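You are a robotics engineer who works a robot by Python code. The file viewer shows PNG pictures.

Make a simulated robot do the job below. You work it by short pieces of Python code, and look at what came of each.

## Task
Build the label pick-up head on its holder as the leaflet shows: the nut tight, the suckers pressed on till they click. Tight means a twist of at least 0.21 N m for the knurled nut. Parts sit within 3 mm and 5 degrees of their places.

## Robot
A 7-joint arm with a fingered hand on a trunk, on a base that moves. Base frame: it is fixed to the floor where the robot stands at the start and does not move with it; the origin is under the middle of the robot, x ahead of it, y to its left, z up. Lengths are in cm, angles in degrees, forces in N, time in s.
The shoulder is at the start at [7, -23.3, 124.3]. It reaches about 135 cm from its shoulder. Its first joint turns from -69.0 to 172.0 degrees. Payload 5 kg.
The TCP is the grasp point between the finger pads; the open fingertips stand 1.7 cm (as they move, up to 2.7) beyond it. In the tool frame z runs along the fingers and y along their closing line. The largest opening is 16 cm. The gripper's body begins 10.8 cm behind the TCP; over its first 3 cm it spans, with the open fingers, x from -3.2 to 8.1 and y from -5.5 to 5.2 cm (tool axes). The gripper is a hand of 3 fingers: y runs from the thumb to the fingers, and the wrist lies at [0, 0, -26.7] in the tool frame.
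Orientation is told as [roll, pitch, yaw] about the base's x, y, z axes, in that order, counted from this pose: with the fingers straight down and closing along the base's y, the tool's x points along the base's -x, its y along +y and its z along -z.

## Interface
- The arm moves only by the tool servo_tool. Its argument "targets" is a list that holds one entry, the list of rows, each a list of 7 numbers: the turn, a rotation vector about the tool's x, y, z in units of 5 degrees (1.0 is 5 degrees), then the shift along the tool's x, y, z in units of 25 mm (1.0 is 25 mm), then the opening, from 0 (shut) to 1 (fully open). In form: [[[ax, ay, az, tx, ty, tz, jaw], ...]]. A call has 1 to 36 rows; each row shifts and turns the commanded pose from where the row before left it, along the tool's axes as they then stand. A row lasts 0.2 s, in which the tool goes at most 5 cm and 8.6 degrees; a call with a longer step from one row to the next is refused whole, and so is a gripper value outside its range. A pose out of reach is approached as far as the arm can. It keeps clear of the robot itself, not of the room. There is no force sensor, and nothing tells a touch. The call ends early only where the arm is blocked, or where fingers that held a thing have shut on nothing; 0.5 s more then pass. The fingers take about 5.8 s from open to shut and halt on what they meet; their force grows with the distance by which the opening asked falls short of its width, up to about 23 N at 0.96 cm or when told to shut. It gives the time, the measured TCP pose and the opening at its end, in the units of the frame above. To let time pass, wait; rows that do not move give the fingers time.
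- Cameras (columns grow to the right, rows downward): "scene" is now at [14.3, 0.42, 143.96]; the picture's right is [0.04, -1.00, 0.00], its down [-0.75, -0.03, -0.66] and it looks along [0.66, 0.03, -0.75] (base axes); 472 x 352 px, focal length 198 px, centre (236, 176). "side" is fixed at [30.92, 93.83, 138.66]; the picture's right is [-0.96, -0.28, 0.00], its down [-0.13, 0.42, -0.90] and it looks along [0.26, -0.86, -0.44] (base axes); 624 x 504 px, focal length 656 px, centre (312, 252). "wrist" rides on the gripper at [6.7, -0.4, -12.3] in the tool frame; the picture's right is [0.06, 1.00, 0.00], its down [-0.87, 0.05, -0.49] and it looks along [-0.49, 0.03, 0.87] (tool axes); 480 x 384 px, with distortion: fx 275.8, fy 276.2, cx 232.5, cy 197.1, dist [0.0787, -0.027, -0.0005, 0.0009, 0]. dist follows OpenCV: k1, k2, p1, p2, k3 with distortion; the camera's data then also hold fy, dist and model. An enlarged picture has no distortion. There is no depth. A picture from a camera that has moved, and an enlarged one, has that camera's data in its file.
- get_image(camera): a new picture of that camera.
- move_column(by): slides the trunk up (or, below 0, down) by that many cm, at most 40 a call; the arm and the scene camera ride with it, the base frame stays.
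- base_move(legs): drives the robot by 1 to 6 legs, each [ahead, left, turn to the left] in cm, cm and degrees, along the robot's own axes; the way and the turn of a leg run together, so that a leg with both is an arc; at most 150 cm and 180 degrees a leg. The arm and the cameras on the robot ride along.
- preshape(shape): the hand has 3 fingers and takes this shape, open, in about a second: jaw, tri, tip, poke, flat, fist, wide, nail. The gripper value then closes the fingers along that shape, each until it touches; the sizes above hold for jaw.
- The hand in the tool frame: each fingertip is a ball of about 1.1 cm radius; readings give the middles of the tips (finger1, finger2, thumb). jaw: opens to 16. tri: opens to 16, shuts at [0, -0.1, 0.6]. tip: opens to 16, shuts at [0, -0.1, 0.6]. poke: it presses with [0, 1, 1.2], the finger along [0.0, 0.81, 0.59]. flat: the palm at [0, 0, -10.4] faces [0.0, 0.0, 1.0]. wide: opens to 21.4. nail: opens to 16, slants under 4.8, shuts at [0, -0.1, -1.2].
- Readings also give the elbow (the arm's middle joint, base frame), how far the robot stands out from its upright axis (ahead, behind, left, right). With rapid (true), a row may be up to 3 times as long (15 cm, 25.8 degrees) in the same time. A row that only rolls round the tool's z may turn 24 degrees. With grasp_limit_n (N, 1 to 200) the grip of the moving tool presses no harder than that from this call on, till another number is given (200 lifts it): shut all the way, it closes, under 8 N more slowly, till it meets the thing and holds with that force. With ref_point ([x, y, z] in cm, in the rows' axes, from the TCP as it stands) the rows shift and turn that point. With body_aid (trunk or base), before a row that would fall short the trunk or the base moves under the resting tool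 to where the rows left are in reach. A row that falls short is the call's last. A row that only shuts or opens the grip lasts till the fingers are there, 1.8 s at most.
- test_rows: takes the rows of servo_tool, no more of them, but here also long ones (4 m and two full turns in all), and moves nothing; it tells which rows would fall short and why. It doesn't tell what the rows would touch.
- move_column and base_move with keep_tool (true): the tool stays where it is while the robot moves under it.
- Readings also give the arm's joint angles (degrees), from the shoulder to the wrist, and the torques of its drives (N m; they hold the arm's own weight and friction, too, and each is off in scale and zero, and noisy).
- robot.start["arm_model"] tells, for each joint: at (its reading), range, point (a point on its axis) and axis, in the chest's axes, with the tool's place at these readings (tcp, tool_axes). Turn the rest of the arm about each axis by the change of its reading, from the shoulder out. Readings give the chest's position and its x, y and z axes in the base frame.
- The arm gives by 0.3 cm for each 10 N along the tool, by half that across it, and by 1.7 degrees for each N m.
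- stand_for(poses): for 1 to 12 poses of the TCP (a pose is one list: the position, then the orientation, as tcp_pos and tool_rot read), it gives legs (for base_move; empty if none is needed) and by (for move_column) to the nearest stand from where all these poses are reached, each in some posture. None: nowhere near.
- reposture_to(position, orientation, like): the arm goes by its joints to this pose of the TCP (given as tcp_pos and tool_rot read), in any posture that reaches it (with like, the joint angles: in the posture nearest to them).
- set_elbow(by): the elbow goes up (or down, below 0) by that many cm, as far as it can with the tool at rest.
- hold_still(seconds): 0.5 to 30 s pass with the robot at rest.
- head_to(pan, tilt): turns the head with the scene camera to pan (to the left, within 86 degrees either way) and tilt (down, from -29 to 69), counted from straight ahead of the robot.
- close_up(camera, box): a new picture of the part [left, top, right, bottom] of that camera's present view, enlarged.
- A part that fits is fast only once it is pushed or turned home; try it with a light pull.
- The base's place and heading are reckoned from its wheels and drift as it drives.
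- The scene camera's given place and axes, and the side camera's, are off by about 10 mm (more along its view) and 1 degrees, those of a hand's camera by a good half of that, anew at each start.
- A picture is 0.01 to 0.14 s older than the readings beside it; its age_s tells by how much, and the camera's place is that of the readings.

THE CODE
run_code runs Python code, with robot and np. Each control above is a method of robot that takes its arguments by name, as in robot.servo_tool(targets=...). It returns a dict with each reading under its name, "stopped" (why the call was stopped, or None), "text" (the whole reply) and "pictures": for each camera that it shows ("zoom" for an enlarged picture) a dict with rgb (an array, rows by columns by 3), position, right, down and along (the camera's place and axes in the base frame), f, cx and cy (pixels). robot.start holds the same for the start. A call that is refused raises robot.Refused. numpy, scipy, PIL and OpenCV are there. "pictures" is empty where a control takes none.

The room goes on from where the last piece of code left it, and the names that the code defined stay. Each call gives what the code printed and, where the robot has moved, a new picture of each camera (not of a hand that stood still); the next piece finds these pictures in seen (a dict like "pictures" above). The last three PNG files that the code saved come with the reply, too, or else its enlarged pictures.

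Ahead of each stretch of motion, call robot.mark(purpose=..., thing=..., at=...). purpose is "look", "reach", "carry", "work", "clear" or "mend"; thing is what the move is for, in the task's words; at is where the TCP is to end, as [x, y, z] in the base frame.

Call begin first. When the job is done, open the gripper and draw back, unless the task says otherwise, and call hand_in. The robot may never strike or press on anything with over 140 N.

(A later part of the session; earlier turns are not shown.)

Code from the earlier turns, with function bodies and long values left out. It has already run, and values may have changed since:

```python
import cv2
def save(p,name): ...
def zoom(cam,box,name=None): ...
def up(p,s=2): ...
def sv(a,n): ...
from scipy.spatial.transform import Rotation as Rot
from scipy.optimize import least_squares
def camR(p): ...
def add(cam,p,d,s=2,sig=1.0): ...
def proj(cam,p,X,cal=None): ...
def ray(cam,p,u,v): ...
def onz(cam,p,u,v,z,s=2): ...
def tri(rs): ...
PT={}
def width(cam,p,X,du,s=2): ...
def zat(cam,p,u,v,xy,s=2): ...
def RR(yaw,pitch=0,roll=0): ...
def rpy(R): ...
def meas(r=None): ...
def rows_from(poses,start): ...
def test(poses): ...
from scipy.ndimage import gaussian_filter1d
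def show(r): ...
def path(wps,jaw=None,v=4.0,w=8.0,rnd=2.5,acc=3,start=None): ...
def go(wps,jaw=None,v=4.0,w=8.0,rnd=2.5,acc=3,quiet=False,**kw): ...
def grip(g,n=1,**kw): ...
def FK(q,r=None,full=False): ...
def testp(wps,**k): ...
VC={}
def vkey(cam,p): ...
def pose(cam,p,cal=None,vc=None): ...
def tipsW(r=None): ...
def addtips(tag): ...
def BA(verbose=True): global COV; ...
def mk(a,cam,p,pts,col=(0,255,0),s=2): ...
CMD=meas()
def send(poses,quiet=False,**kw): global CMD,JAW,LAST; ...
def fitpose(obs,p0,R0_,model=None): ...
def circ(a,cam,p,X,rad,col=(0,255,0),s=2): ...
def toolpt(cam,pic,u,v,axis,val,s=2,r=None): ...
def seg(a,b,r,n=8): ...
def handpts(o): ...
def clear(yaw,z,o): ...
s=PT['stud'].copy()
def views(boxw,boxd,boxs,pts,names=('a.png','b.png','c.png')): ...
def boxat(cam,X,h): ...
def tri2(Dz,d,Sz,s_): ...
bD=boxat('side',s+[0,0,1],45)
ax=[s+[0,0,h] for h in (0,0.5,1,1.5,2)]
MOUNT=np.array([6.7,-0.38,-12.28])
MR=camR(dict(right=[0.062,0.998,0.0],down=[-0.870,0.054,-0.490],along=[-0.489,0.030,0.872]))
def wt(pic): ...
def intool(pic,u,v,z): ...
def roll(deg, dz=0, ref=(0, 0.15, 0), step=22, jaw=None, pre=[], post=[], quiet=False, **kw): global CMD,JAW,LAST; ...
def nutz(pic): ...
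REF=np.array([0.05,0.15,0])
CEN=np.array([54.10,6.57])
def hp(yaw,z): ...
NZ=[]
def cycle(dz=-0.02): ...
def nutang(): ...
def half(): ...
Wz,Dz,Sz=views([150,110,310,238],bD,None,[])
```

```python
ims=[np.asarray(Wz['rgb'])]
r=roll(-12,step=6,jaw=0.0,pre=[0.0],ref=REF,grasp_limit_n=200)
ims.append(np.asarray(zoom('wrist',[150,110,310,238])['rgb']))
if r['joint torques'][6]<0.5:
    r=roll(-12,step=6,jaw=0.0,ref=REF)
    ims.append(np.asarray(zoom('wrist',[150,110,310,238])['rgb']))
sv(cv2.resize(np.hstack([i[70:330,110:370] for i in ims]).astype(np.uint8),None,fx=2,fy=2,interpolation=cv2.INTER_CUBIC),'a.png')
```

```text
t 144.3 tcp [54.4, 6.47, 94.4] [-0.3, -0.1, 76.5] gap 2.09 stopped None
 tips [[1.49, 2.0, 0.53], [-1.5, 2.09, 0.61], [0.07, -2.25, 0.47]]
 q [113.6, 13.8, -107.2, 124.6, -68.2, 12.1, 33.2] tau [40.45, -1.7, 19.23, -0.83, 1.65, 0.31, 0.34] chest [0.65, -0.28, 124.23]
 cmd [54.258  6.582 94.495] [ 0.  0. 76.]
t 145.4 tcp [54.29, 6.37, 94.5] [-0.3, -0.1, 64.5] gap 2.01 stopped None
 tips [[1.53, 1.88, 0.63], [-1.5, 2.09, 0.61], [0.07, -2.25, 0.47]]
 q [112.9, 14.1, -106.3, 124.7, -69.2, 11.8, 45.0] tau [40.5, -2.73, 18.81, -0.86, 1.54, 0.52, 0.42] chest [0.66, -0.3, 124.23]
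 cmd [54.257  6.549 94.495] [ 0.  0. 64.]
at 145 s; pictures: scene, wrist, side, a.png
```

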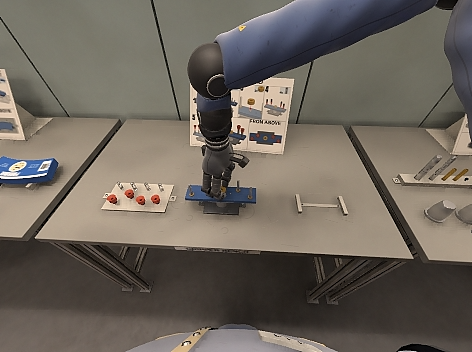

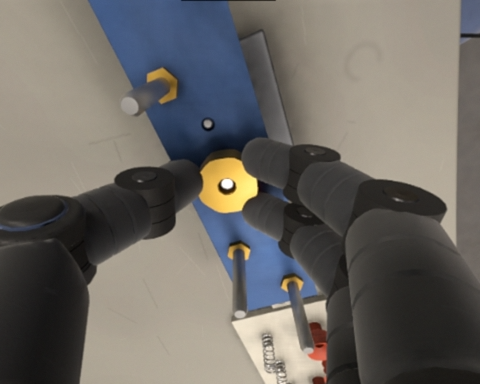

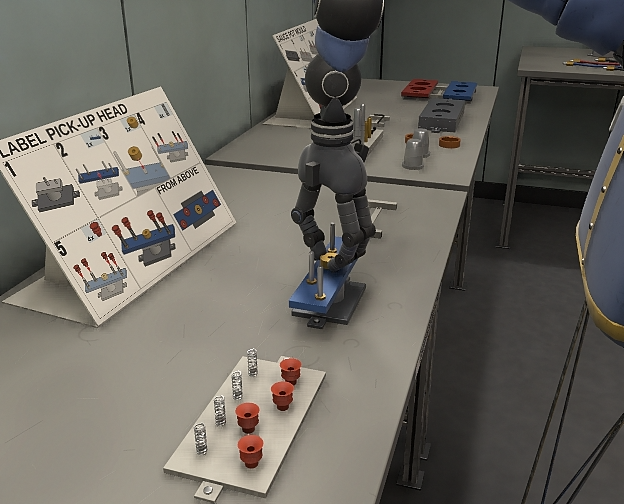

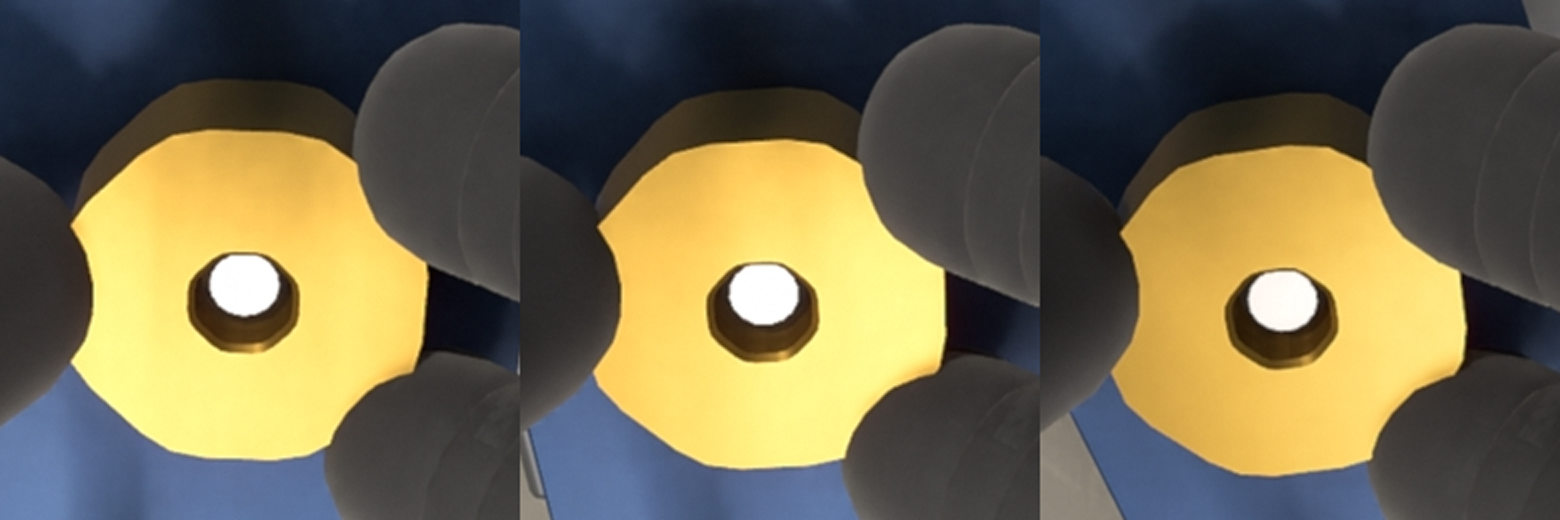

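```python
r=roll(-14,step=7,jaw=0.0,ref=REF)
Wn=zoom('wrist',[150,110,310,238]);ims.append(np.asarray(Wn['rgb']))
from scipy.ndimage import map_coordinates
def prof(im,c):
    im=im.astype(float);m=im[...,0]-im[...,2]
    th=np.radians(np.arange(0,360,1.));rr=np.arange(1.3,1.85,0.005)
    P=np.stack([c[0]+rr[None]*np.cos(th)[:,None],c[1]+rr[None]*np.sin(th)[:,None],np.full((360,len(rr)),c[2])],-1)
    uv=proj('wrist',wt(Wn),P)-0.5;v=map_coordinates(im[...,0],[uv[...,1],uv[...,0]],order=1)
    g=-np.gradient(gaussian_filter1d(v,3,axis=1),axis=1);return rr[g.argmax(1)]
def nang(im):
    c=intool(Wn,463,450,0.45)
    th=np.radians(np.arange(360.));use=((np.arange(360)<25)|(np.arange(360)>305)|((np.arange(360)>165)&(np.arange(360)<235))|((np.arange(360)>82)&(np.arange(360)<98)))
    for it in range(3):
        r_=prof(im,c);A=np.stack([np.ones(360),np.cos(th),np.sin(th),np.cos(2*th),np.sin(2*th),np.cos(8*th),np.sin(8*th)],1)
        k=np.linalg.lstsq(A[use],r_[use],rcond=None)[0];c[:2]+=k[1:3]
    return round(np.degrees(np.arctan2(k[6],k[5]))/8,1),round(np.hypot(k[5],k[6]),3),round(k[0],3)
print([nang(i) for i in ims])
sv(cv2.resize(np.hstack([i[70:330,110:370] for i in ims[1:]]).astype(np.uint8),None,fx=2,fy=2,interpolation=cv2.INTER_CUBIC),'a.png')
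```

```text
t 146.3 tcp [54.34, 6.4, 94.52] [-0.2, -0.1, 50.7] gap 2.02 stopped None
 tips [[1.51, 2.0, 0.62], [-1.46, 2.1, 0.59], [0.07, -2.25, 0.47]]
 q [112.5, 14.2, -105.9, 124.5, -69.7, 11.9, 58.7] tau [41.45, -1.66, 19.55, -0.62, 1.31, 0.52, 0.47] chest [0.6, -0.42, 124.16]
 cmd [54.247  6.512 94.495] [ 0.  0. 50.]
[(np.float64(21.1), np.float64(0.026), np.float64(1.597)), (np.float64(15.0), np.float64(0.026), np.float64(1.598)), (np.float64(10.3), np.float64(0.025), np.float64(1.597)), (np.float64(1.0), np.float64(0.026), np.float64(1.594))]
at 146 s; pictures: scene, wrist, side, a.png
```

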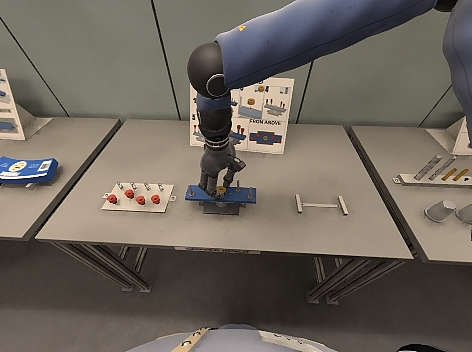

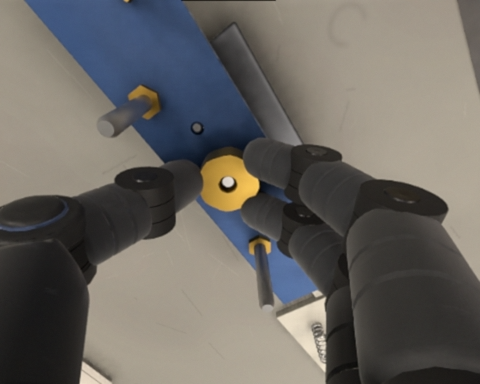

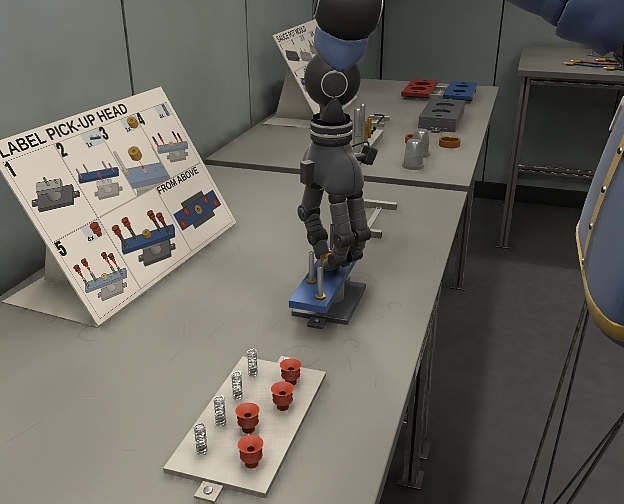

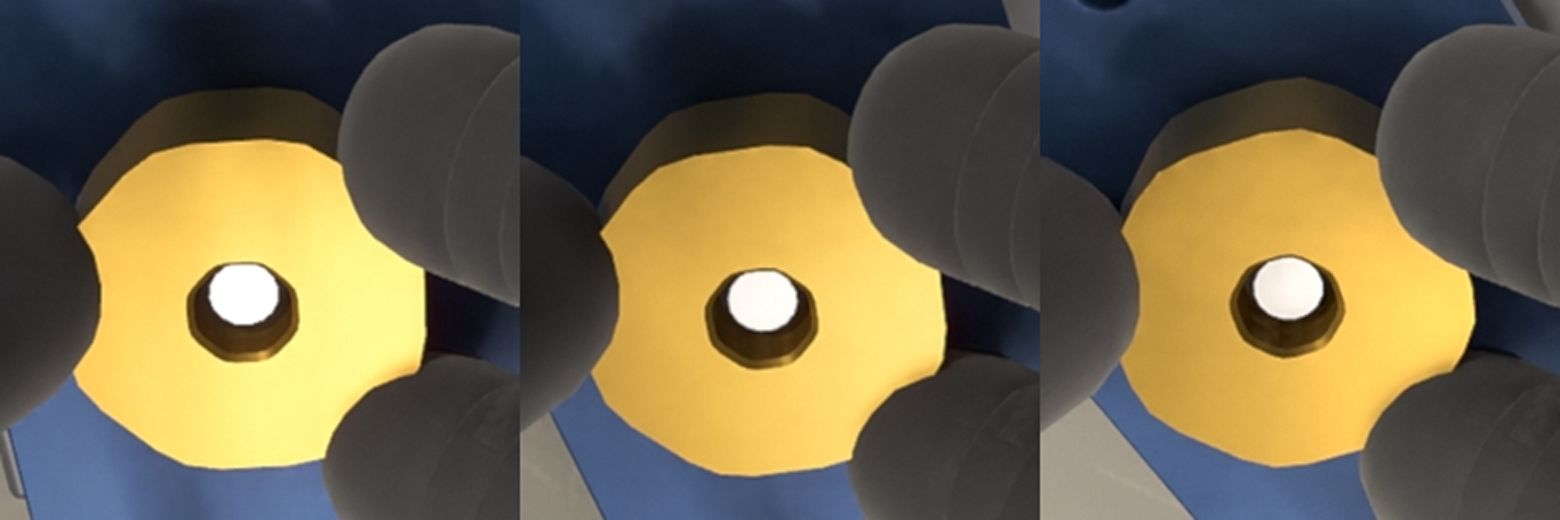

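```python
robot.mark(purpose='clear',thing='knurled nut',at=[54.2,6.5,102])
r=grip(0.21)
r=go([([54.25,6.5,100.5],48),([55,14,103],36)],jaw=0.21,v=3,rnd=2)
P1=PT['P1']
robot.mark(purpose='reach',thing='spring',at=[P1[0],P1[1],90.5])
LAST=robot.preshape(shape='tip');JAW=1.0;show(LAST)
testp([([58,38,102],5),([P1[0],P1[1],95],0),([P1[0],P1[1],90.5],0)])
Dz=zoom('side',[265,200,395,335]);sv(mk(up(Dz),'side',Dz,[PT[k] for k in ('A1','B1','C1','D1')]),'a.png')
Sz=zoom('scene',[172,150,274,226]);sv(mk(up(Sz),'scene',Sz,[PT[k] for k in ('A1','B1','C1','D1','bNL','bNR')]),'b.png')
```

```text
t 147.5 tcp [54.24, 6.45, 94.53] [-0.1, 0.0, 50.3] gap 3.5 stopped None
 tips [[1.51, 2.67, 0.64], [-1.55, 2.68, 0.58], [0.04, -2.85, 0.4]]
 q [112.5, 14.1, -105.9, 124.5, -69.7, 12.0, 59.3] tau [42.03, -0.66, 16.92, -0.66, -0.33, -0.09, 0.16] chest [0.47, -0.28, 124.27]
 cmd [54.247  6.512 94.495] [ 0.  0. 50.]
t 149.5 tcp [55.05, 14.09, 103.0] [-0.2, 0.1, 36.2] gap 3.49 stopped None
 tips [[1.51, 2.67, 0.64], [-1.55, 2.68, 0.58], [0.04, -2.85, 0.4]]
 q [120.0, 7.7, -102.8, 117.2, -68.8, 22.4, 74.2] tau [40.18, 3.82, 17.43, -2.93, -0.27, -0.16, 0.1] chest [0.5, -0.13, 124.16]
 cmd [ 55.  14. 103.] [ 0.  0. 36.]
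t 150.4 tcp [55.03, 14.05, 103.0] [0.0, 0.1, 36.2] gap 15.94 stopped None
 tips [[1.55, 8.84, 0.67], [-1.5, 8.99, 0.68], [0.01, -8.97, 0.63]]
 q [120.0, 7.7, -102.8, 117.2, -68.7, 22.3, 74.2] tau [40.48, 3.67, 16.98, -3.71, -0.22, -0.1, 0.06] chest [0.49, -0.16, 124.16]
would fall short: row 11 (row 11: the arm would meet the robot's body; short by 0.9 cm and 0.0 degrees; the last pose is in reach with the trunk moved by 5.0 cm; with body_aid the robot looks for a place from which the rows are in reach)
fingertips at the last pose, as now bent (base frame): [[57.2, 52.8, 89.7], [60.2, 52.8, 89.7], [58.7, 34.9, 89.9]]
at 150 s; pictures: scene, wrist, side, a.png, b.png
```

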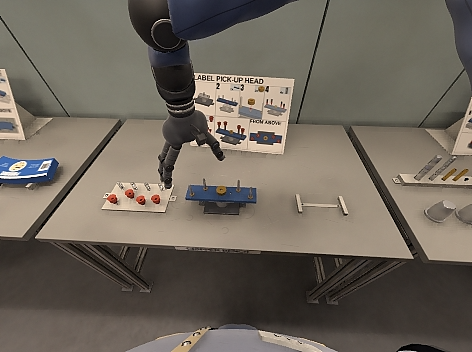

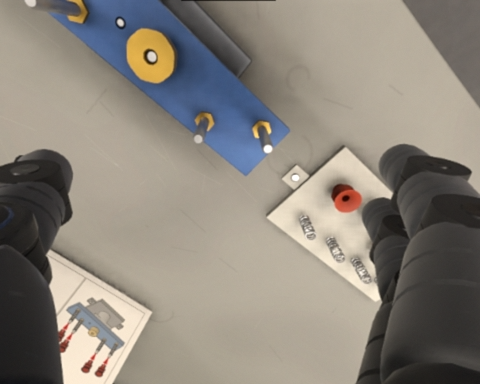

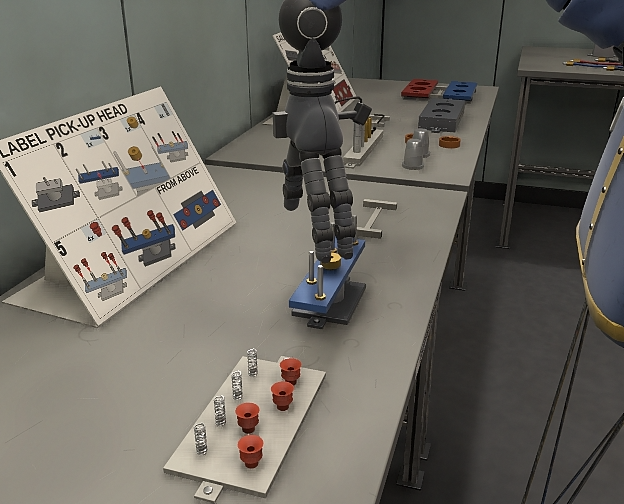

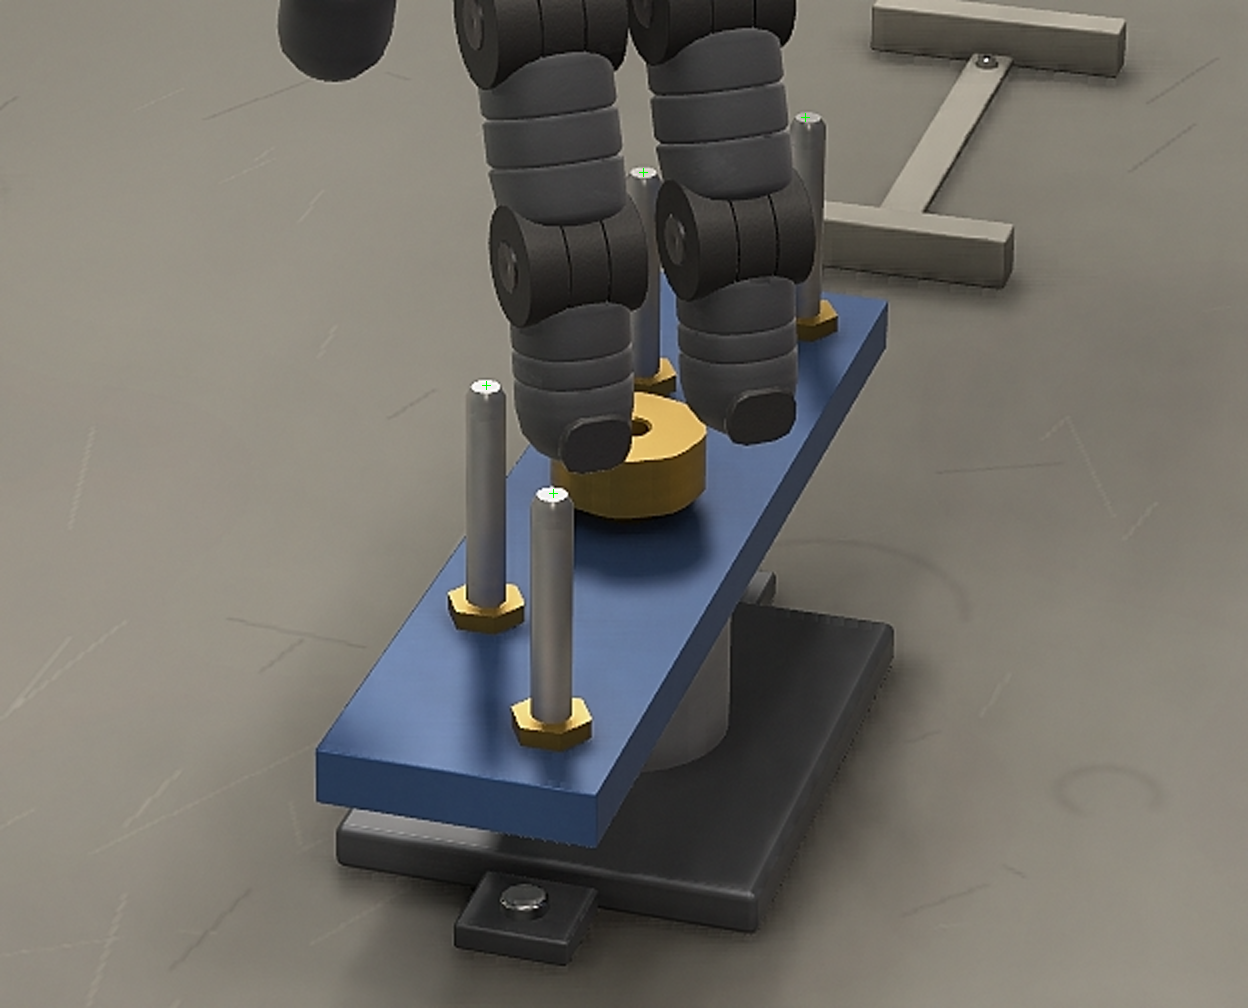

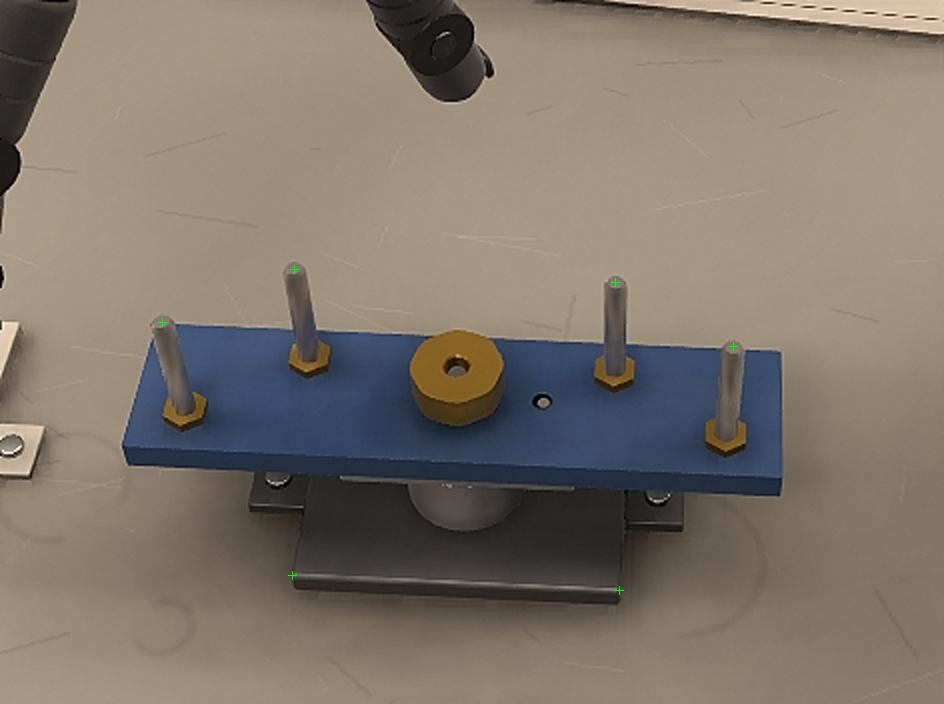

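```python
add('side',Dz,dict(A1=(808,117.5),B1=(644,173),C1=(486,386.5),D1=(552.5,494.5)),sig=.5)
add('scene',Sz,dict(D1=(162,322),C1=(294.5,268.5),B1=(615,282),A1=(732.5,346),pin=(543,402.5),qFR=(122,446),qFL=(783,477),qNL=(781,351)),sig=.6)
BA(False)
for k in ('A1','B1','C1','D1','P1','P2','P3','P4','K1','K2','K3','K4','tFL'): print(k,PT[k])
for k,y in (('K1',90),('K1',0),('P2',0)):
    X=PT[k];testp([([X[0],38,102],y),([X[0],X[1],X[2]-0.5],y)])
print(robot.stand_for(poses=[[58.8,43.9,90,0,0,0],[52.8,44,89,0,0,90],[52.8,44,89,0,0,0],[52.5,-2.8,98,0,0,0],[52.5,-2.8,98,0,0,90],[52.5,-2.8,106,0,0,90]])['text'])
sv(up(zoom('side',[185,385,270,465])),'a.png')
```

```text
A1 [52.506 -2.789 97.327]
B1 [55.182  1.141 97.319]
C1 [55.462 12.087 97.319]
D1 [52.975 16.147 97.313]
P1 [58.815 43.879 90.46 ]
P2 [58.699 38.903 90.461]
P3 [58.591 33.911 90.461]
P4 [58.482 28.95  90.462]
K1 [52.853 44.043 89.714]
K2 [55.202 39.012 89.703]
K3 [52.638 34.102 89.702]
K4 [53.197 29.193 89.702]
tFL [61.829 47.277 86.859]
would fall short: row 12 (row 12: the arm would meet the robot's body; short by 2.8 cm and 0.0 degrees; no clear posture reaches the last pose from here; it does with the base 7.1 cm ahead and 7.1 to the left; it does with the tool turned by [0.0, 15.0, 0.0] degrees about the base axes; with body_aid the robot looks for a place from which the rows are in reach)
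fingertips at the last pose, as now bent (base frame): [[43.9, 42.5, 88.5], [43.9, 45.5, 88.5], [61.8, 44.1, 88.6]]
would fall short: row 11 (row 11: the arm would meet the robot's body; short by 0.8 cm and 0.0 degrees; no clear posture reaches the last pose from here; it does with the base 7.1 cm ahead and 7.1 to the left; it does with the tool turned by [0.0, 15.0, 0.0] degrees about the base axes; with body_aid the robot looks for a place from which the rows are in reach)
fingertips at the last pose, as now bent (base frame): [[51.3, 53.0, 88.5], [54.3, 53.0, 88.5], [52.8, 35.1, 88.6]]
every row is in reach
fingertips at the last pose, as now bent (base frame): [[57.1, 47.8, 89.2], [60.1, 47.9, 89.2], [58.6, 30.0, 89.4]]
legs: [[0.0, 7.5, 0.0]]
by: 0.0
at 150 s; pictures: scene, wrist, side, a.png
```

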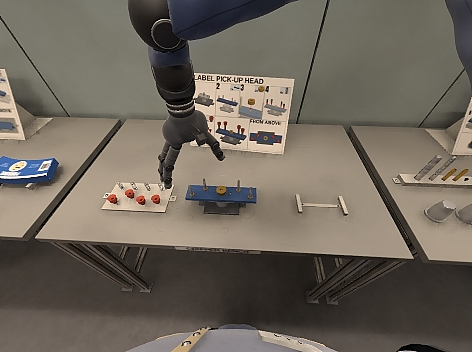

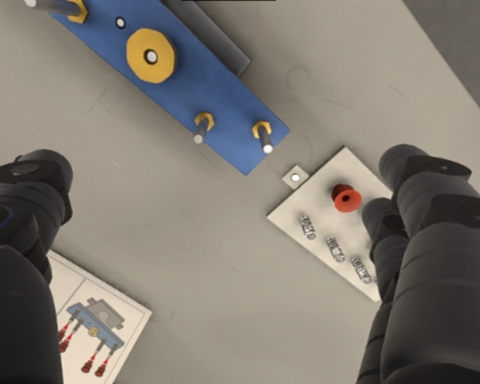

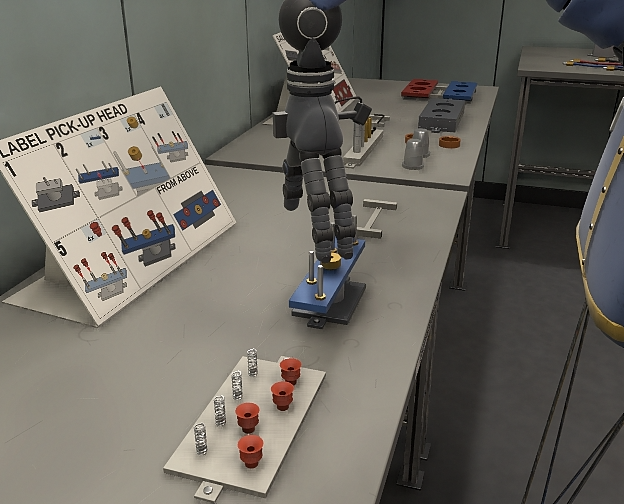

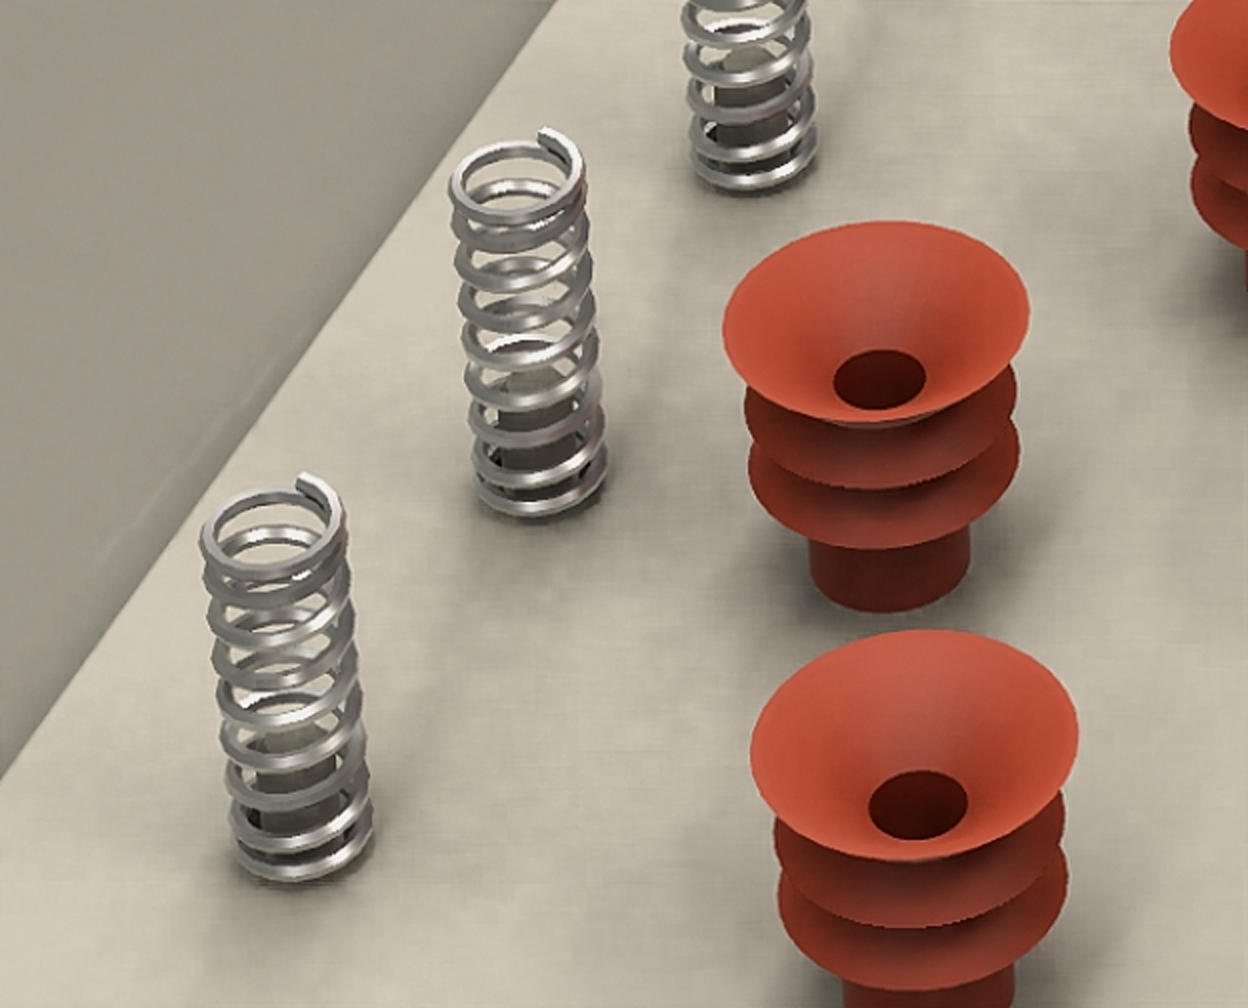

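```python
LAST=robot.base_move(legs=[[0,20,0]]);print(LAST['text'])
keys=['A1','B1','C1','D1','bNL','bNR','pin','qFR','qFL','qNL']
Sa=zoom('scene',boxat('scene',s,52));sv(mk(up(Sa),'scene',Sa,[PT[k] for k in keys]),'a.png')
keys2=['tNL','tNR','tFR','tFL','tbL','tbR','K1','K2','K3','K4','P1','P2','P3','P4']
Sb=zoom('scene',boxat('scene',[55.5,36,88],48));sv(mk(up(Sb),'scene',Sb,[PT[k] for k in keys2]),'b.png')
Wb=zoom('wrist',[110,0,390,224]);sv(mk(up(Wb),'wrist',Wb,[PT[k] for k in keys2]),'c.png')
```

```text
t: 152.1
tcp_pos: [55.05, 33.13, 103.07]
tool_rot: [0.1, 0.0, 36.3]
finger_gap: 15.94
shape: tip
fingertips: [[1.44, 9.02, 0.53], [-1.55, 8.97, 0.6], [-0.02, -9.23, 0.5]]
joint angles: [120.0, 7.8, -102.8, 117.3, -68.7, 22.4, 74.2]
joint torques: [40.15, 2.17, 17.5, -3.59, -0.07, -0.2, 0.15]
elbow: [55.78, -8.11, 151.69]
trunk travel left (down, up): [-63.2, 30.8]
robot x, y, heading: [-0.1, 19.04, 0.4]
stands out: [65.7, 28.0, 28.0, 36.5]
chest position: [0.48, 18.87, 124.19]
chest axes: [[1.0, 0.0026, -0.0043], [-0.0026, 1.0, 0.0031], [0.0043, -0.0031, 1.0]]
head pan, tilt: [2.3, 48.4]
at 152 s; pictures: scene, wrist, side, a.png, b.png, c.png
```

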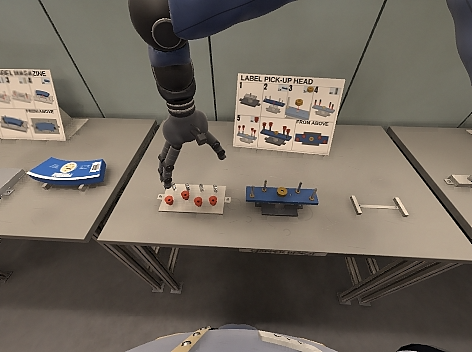

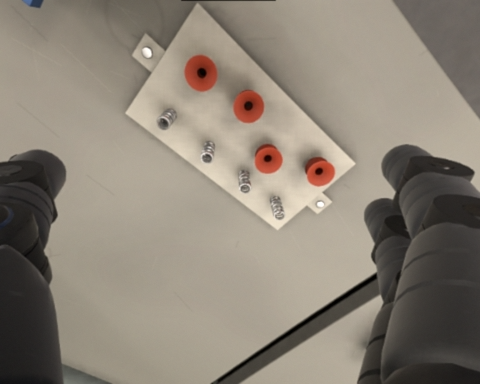

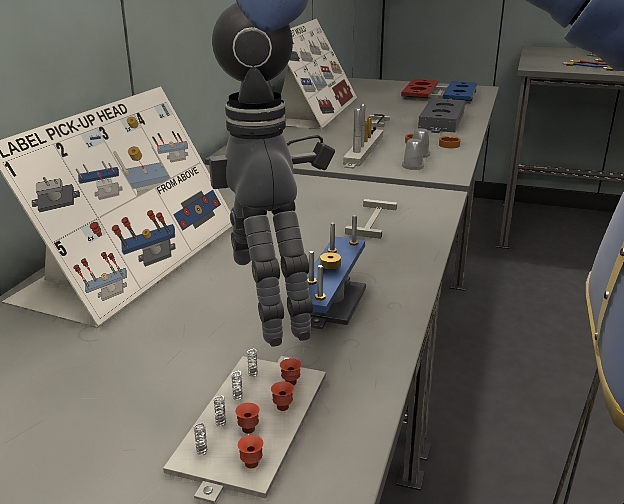

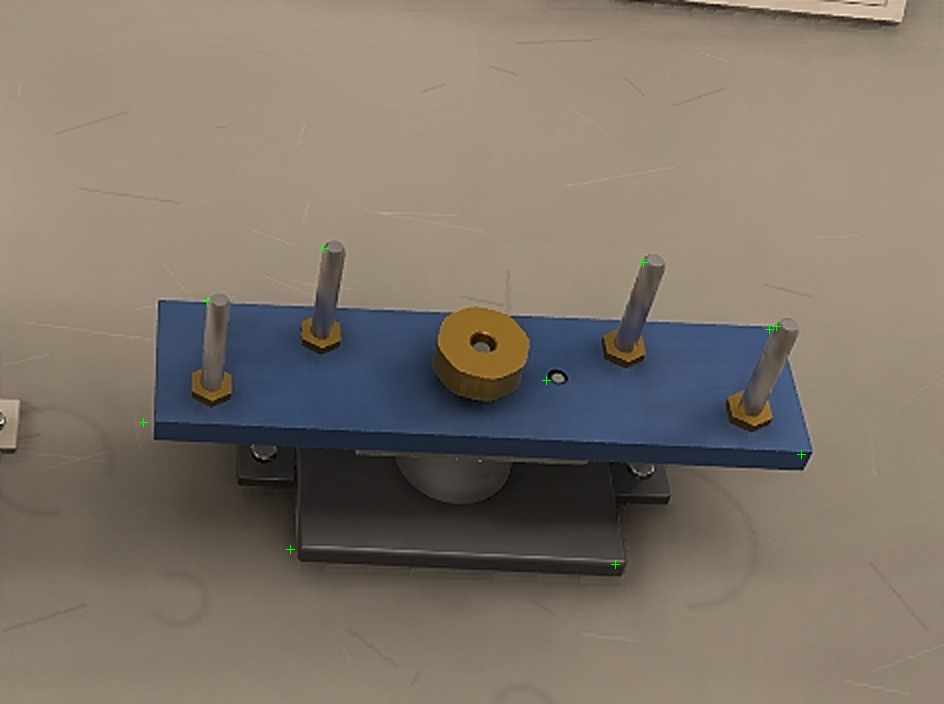

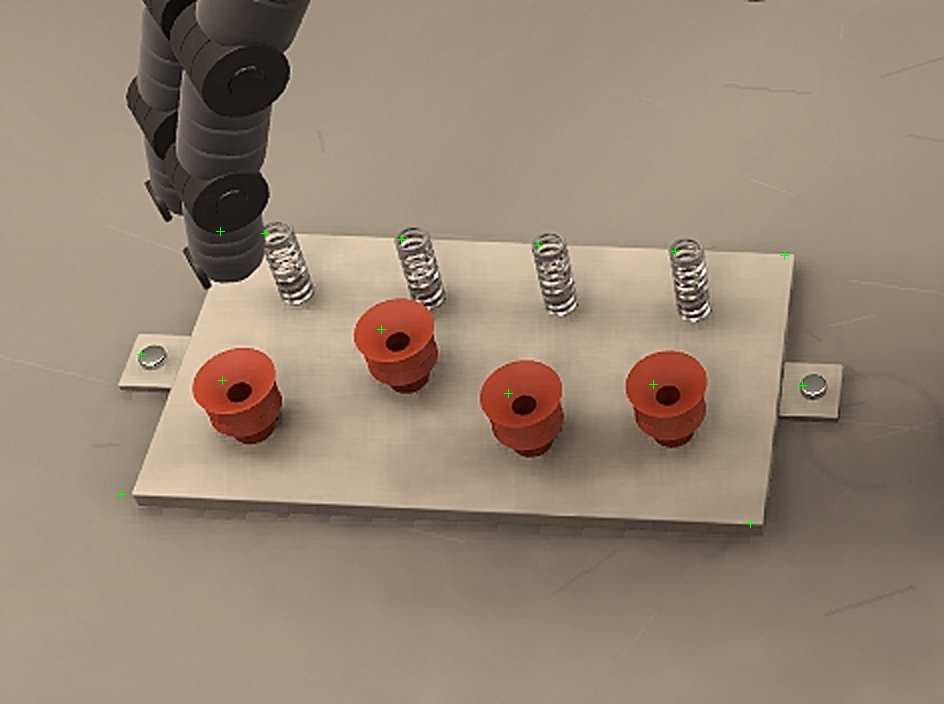

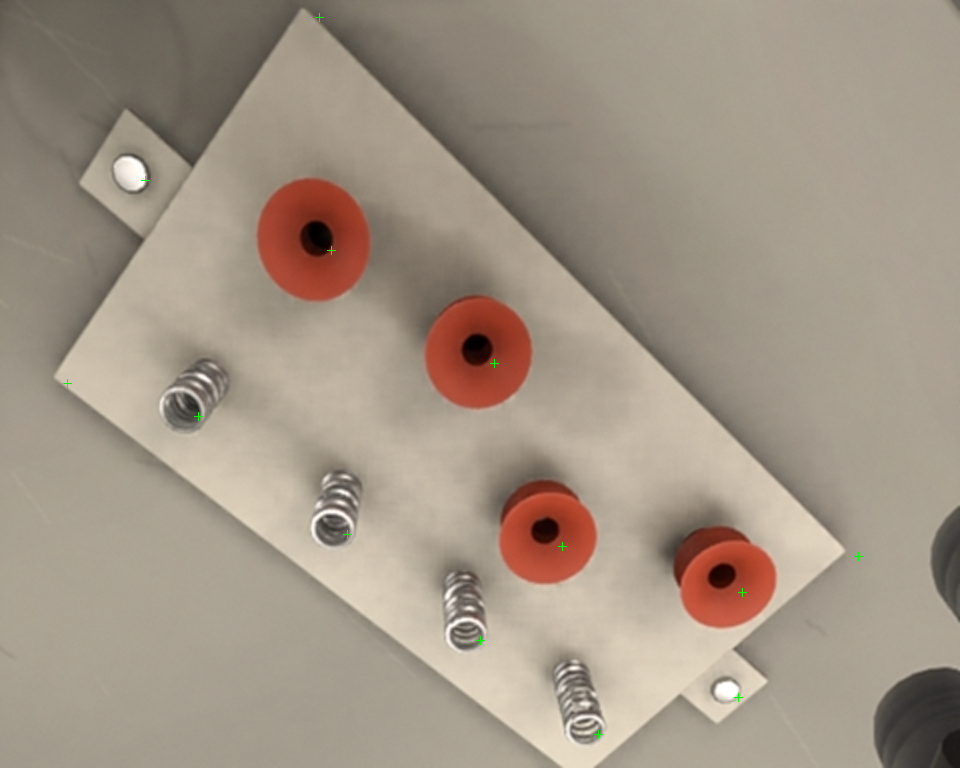

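```python
oa=dict(D1=(219,300),C1=(335,246.5),B1=(654,260),A1=(788,324.5),pin=(558,378),qFR=(154,422),qFL=(812,452),qNR=(159,300),bNL=(300,547),bNR=(626,561))
obb=dict(tNL=(133,494),tNR=(763,524),tFR=(796,254),tbL=(152,355),tbR=(814,384),K1=(235,381),K2=(395,329),K3=(521.5,394),K4=(666.5,384),P2=(413,239),P3=(549,245.5),P4=(686,251))
ow=dict(tNR=(303,8),tFR=(54,376),tNL=(845,551),tbR=(130,173),tbL=(726,690),K4=(314,240),K3=(478.5,354),K2=(548,538),K1=(728,584),P4=(182,409),P3=(333,527),P2=(466,633),P1=(585,728))
TT=np.zeros(3);TC=np.array([55,20,0.])
def Tm(t=None):
    t=TT if t is None else t;Q=Rot.from_euler('z',t[2],degrees=True).as_matrix();return Q,TC-Q@TC+[t[0],t[1],0]
def fixpic(p,t=None):
    Q,b=Tm(t);q=dict(p);q['position']=Q@np.array(p['position'])+b
    for k in ('right','down','along'): q[k]=Q@np.array(p[k])
    return q
def f(t):
    return np.concatenate([(2*proj(cam,fixpic(p,t),PT[k])-uv)*w_ for cam,p,o,w_ in (('scene',Sa,oa,1),('scene',Sb,obb,1),('wrist',Wb,ow,.3)) for k,uv in o.items()])
sol=least_squares(f,np.zeros(3));TT=sol.x;print(TT,sol.fun.round(1))
def zoom(cam,box,name=None):
    p=robot.close_up(camera=cam,box=box)['pictures']['zoom']
    return p if cam=='side' else fixpic(p)
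def meas(r=None):
    r=r or LAST; a=r['tool_rot'];Q,b=Tm(); return Q@np.array(r['tcp_pos'],float)+b,Q@RR(a[2],a[1],a[0])
add('scene',fixpic(Sa),oa,sig=.7);add('scene',fixpic(Sb),obb,sig=.7);add('wrist',fixpic(Wb),ow,sig=.7)
BA()
def tcp_from_pic(pic,vc=True):
    c=VC.get(vkey('wrist',pic),np.zeros(6)) if vc else np.zeros(6);Rr=camR(pic)
    o=pic['position']+Rr@c[:3];R=Rr@Rot.from_rotvec(np.radians(c[3:])).as_matrix()@MR.T
    return o-R@MOUNT,R
print(meas()[0],rpy(meas()[1]));a=tcp_from_pic(fixpic(Wb));print(a[0],rpy(a[1]))
for k in ('A1','B1','C1','D1','P1','P2','P3','P4','K1','K2','K3','K4','tFL'): print(k,PT[k])
```

```text
[-0.079  0.412 -0.123] [ 0.8 -0.2  0.3  0.5  0.8  0.5  0.5 -0.6 -0.2 -0.2  1.8 -0.6  1.1 -0.5 -1.9  0.4  1.9  0.6  0.5  1.1  0.4  0.  -0.3 -1.5 -1.2  0.2  0.2 -0.2  0.   0.3 -0.5
 -1.1 -1.2  0.2 -0.7 -1.3 -1.  -1.1 -0.3  0.2  0.8 -0.7  0.8 -0.6  0.2 -0.3  0.2 -0.   1.4 -0.7  0.3 -0.5  1.2  0.4  0.9  0.3  0.9  0.1  1.   0.4  1.2  0.2
  0.7 -0.2  0.5 -0.   0.9  0.   1.  -0.1]
cost 41.3909346274359 510
{'scene': array([-0.424, -0.181, -0.235,  0.991,  0.307,  0.293]), 'side': array([-0.406, -0.   , -0.338,  0.227,  0.129,  0.177]), 'wrist': array([ 0.54 ,  0.304, -0.046,  0.495, -0.222, -0.152])} sd wrist [0.047 0.058 0.072 0.098 0.087 0.089] sd stud [0.037 0.038 0.08 ]
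   scene [ 14.3    0.42 143.96] [-0.01   0.007  0.007  0.018 -0.004 -0.028]
   scene [ 14.33  -0.31 143.96] [ 0.002 -0.017  0.004  0.019  0.001  0.003]
   scene [ 14.41  19.56 143.91] [ 0.005 -0.006 -0.003  0.002  0.006  0.009]
   scene [ 14.45   0.13 143.91] [ 0.003  0.006 -0.008 -0.014  0.004  0.007]
   scene [ 14.47   0.07 143.92] [-0.002  0.009 -0.001 -0.012 -0.003  0.012]
   wrist [ 27.65  41.15 131.29] [-0.044  0.011  0.009 -0.021 -0.098 -0.009]
   wrist [ 44.25  12.68 119.46] [ 0.018 -0.049 -0.026  0.045  0.001  0.031]
   wrist [ 49.84  29.18 115.34] [ 0.018  0.012 -0.031 -0.     0.038 -0.03 ]
   wrist [ 53.42 -20.71 109.47] [ 0.032  0.027  0.014 -0.005  0.029  0.01 ]
   wrist [ 54.15   0.02 104.22] [-0.016  0.004  0.034  0.001  0.02  -0.008]
  res scene bNR [-0.996  1.518]
  res scene B0 [ 0.345 -1.601]
  known f1a [-0.099 -0.01  -0.001]
  known f2a [-0.033 -0.043  0.027]
  known tha [ 0.06   0.016 -0.035]
[ 54.999  33.542 103.07 ] [ 0.1    0.    36.177]
[ 55.006  33.488 103.103] [ 0.134 -0.081 36.171]
A1 [52.51  -2.783 97.32 ]
B1 [55.194  1.143 97.312]
C1 [55.477 12.092 97.311]
D1 [52.989 16.158 97.305]
P1 [58.862 43.874 90.429]
P2 [58.743 38.892 90.431]
P3 [58.618 33.913 90.432]
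P4 [58.52  28.943 90.432]
K1 [52.891 44.028 89.667]
K2 [55.242 38.987 89.658]
K3 [52.664 34.08  89.657]
K4 [53.219 29.159 89.657]
tFL [61.873 47.277 86.828]
at 152 s; pictures: none, as the robot has not moved
```

```python
CMD=(np.array([55.0,33.5,103.1]),RR(36))
P1=PT['P1']
r=go([([P1[0],P1[1]-1,97],3),([P1[0],P1[1],93.2],0)],jaw=0.13,v=0.8,w=2.5)
tray=[PT[k] for k in ('P1','P2','P3','P4','K1','K2','K3','K4')]
Wz,Dz,Sz=views([120,70,360,262],boxat('side',P1+[0,0,2],80),boxat('scene',P1+[0,0,2],40),tray+list(tipsW()))
```

```text
t 157.0 tcp [58.97, 43.54, 93.21] [-0.1, 0.0, 0.2] gap 2.09 stopped None
 tips [[1.46, 2.06, 0.67], [-1.54, 2.1, 0.53], [0.08, -2.22, 0.55]]
 q [110.3, -3.3, -105.5, 103.0, -69.4, 15.8, 106.4] tau [43.23, 4.11, 18.39, -2.24, -0.2, -0.16, 0.09] chest [0.63, 19.03, 124.13]
 cmd [58.862 43.874 93.2  ] [0. 0. 0.]
at 157 s; pictures: scene, wrist, side, a.png, b.png, c.png
```

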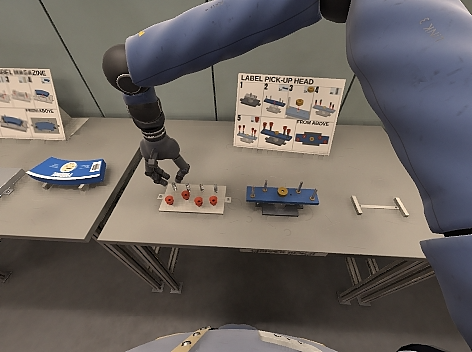

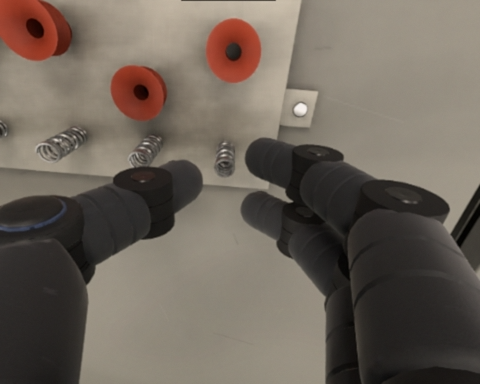

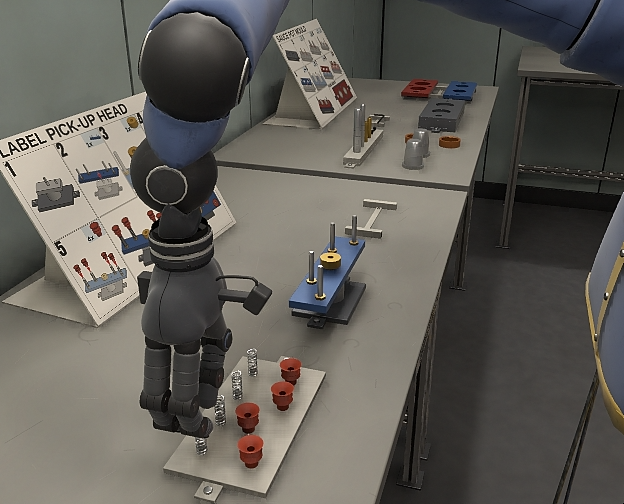

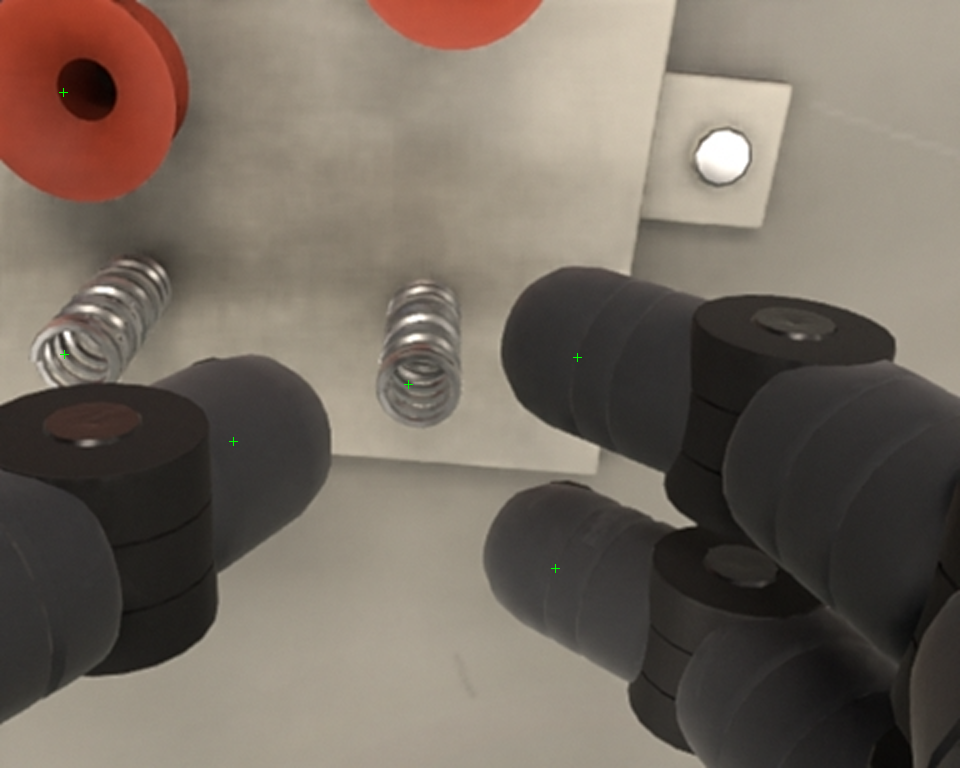

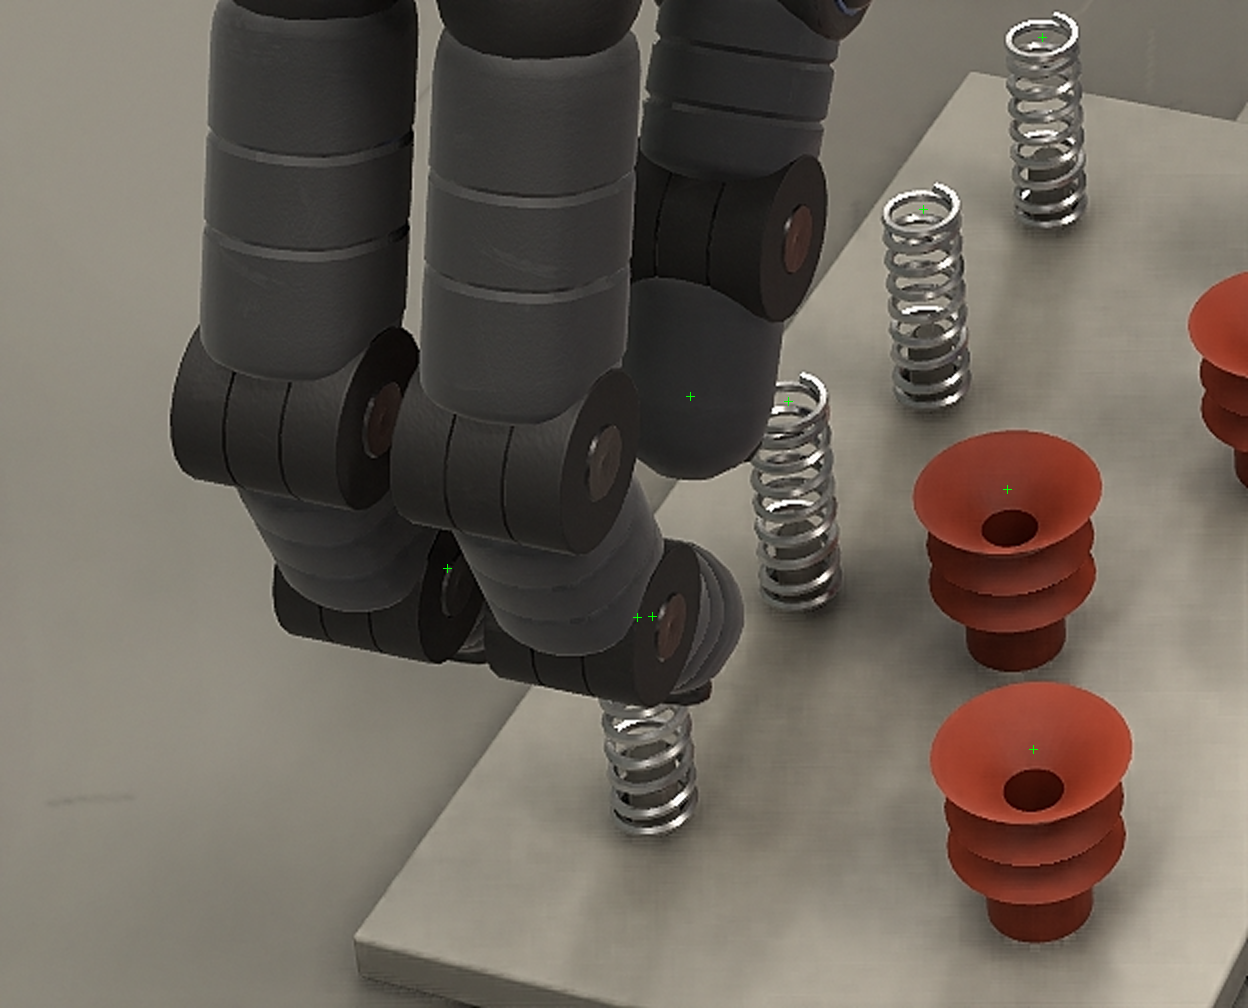

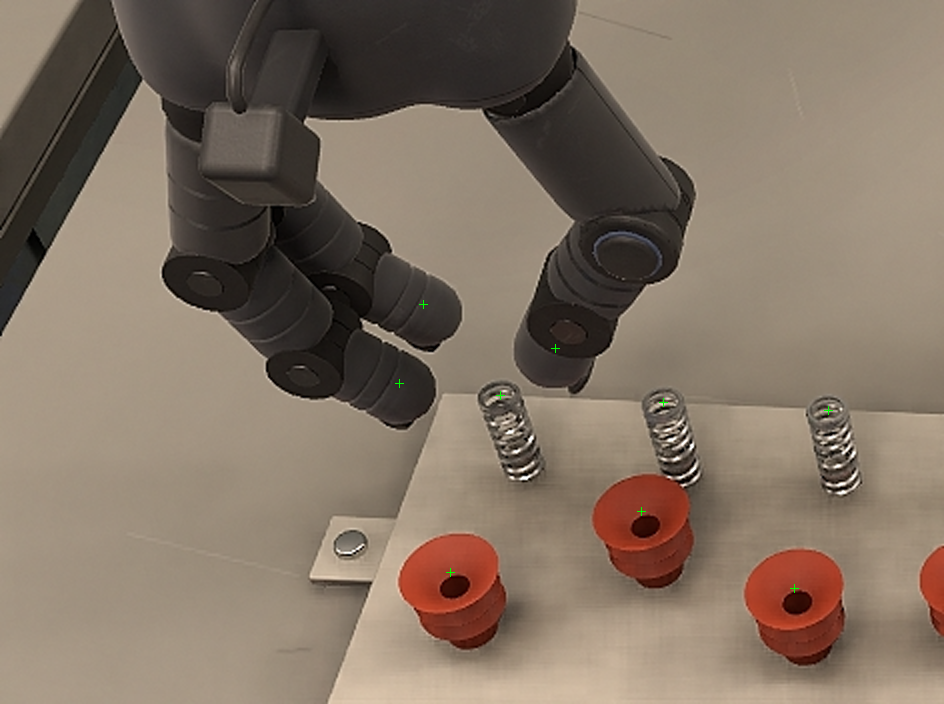

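```python
print(intool(Wz,419,386,2.77),intool(Wz,74,357,2.77),intool(Wz,723,156,93.2-PT['tbL'][2]))
p,R=CMD
print([R.T@(PT[k]-p) for k in ('P1','P2','tbL')]); print(meas()[0],tcp_from_pic(Wz)[0])
a=up(Wz)
for X,rad in zip(([1.5,2.07,0.6],[-1.5,2.07,0.6],[0,-2.2,0.5]),(1.02,1.02,1.15)): circ(a,'wrist',wt(Wz),np.array(X),rad)
sv(a,'a.png')
```

```text
[0.093 0.026 2.77 ] [ 0.224 -4.998  2.77 ] [2.943 4.793 6.473]
[array([0.   , 0.   , 2.771]), array([ 0.12 , -4.982,  2.769]), array([2.86 , 4.776, 6.473])]
[58.941 43.943 93.21 ] [58.989 44.011 93.155]
at 157 s; pictures: a.png
```

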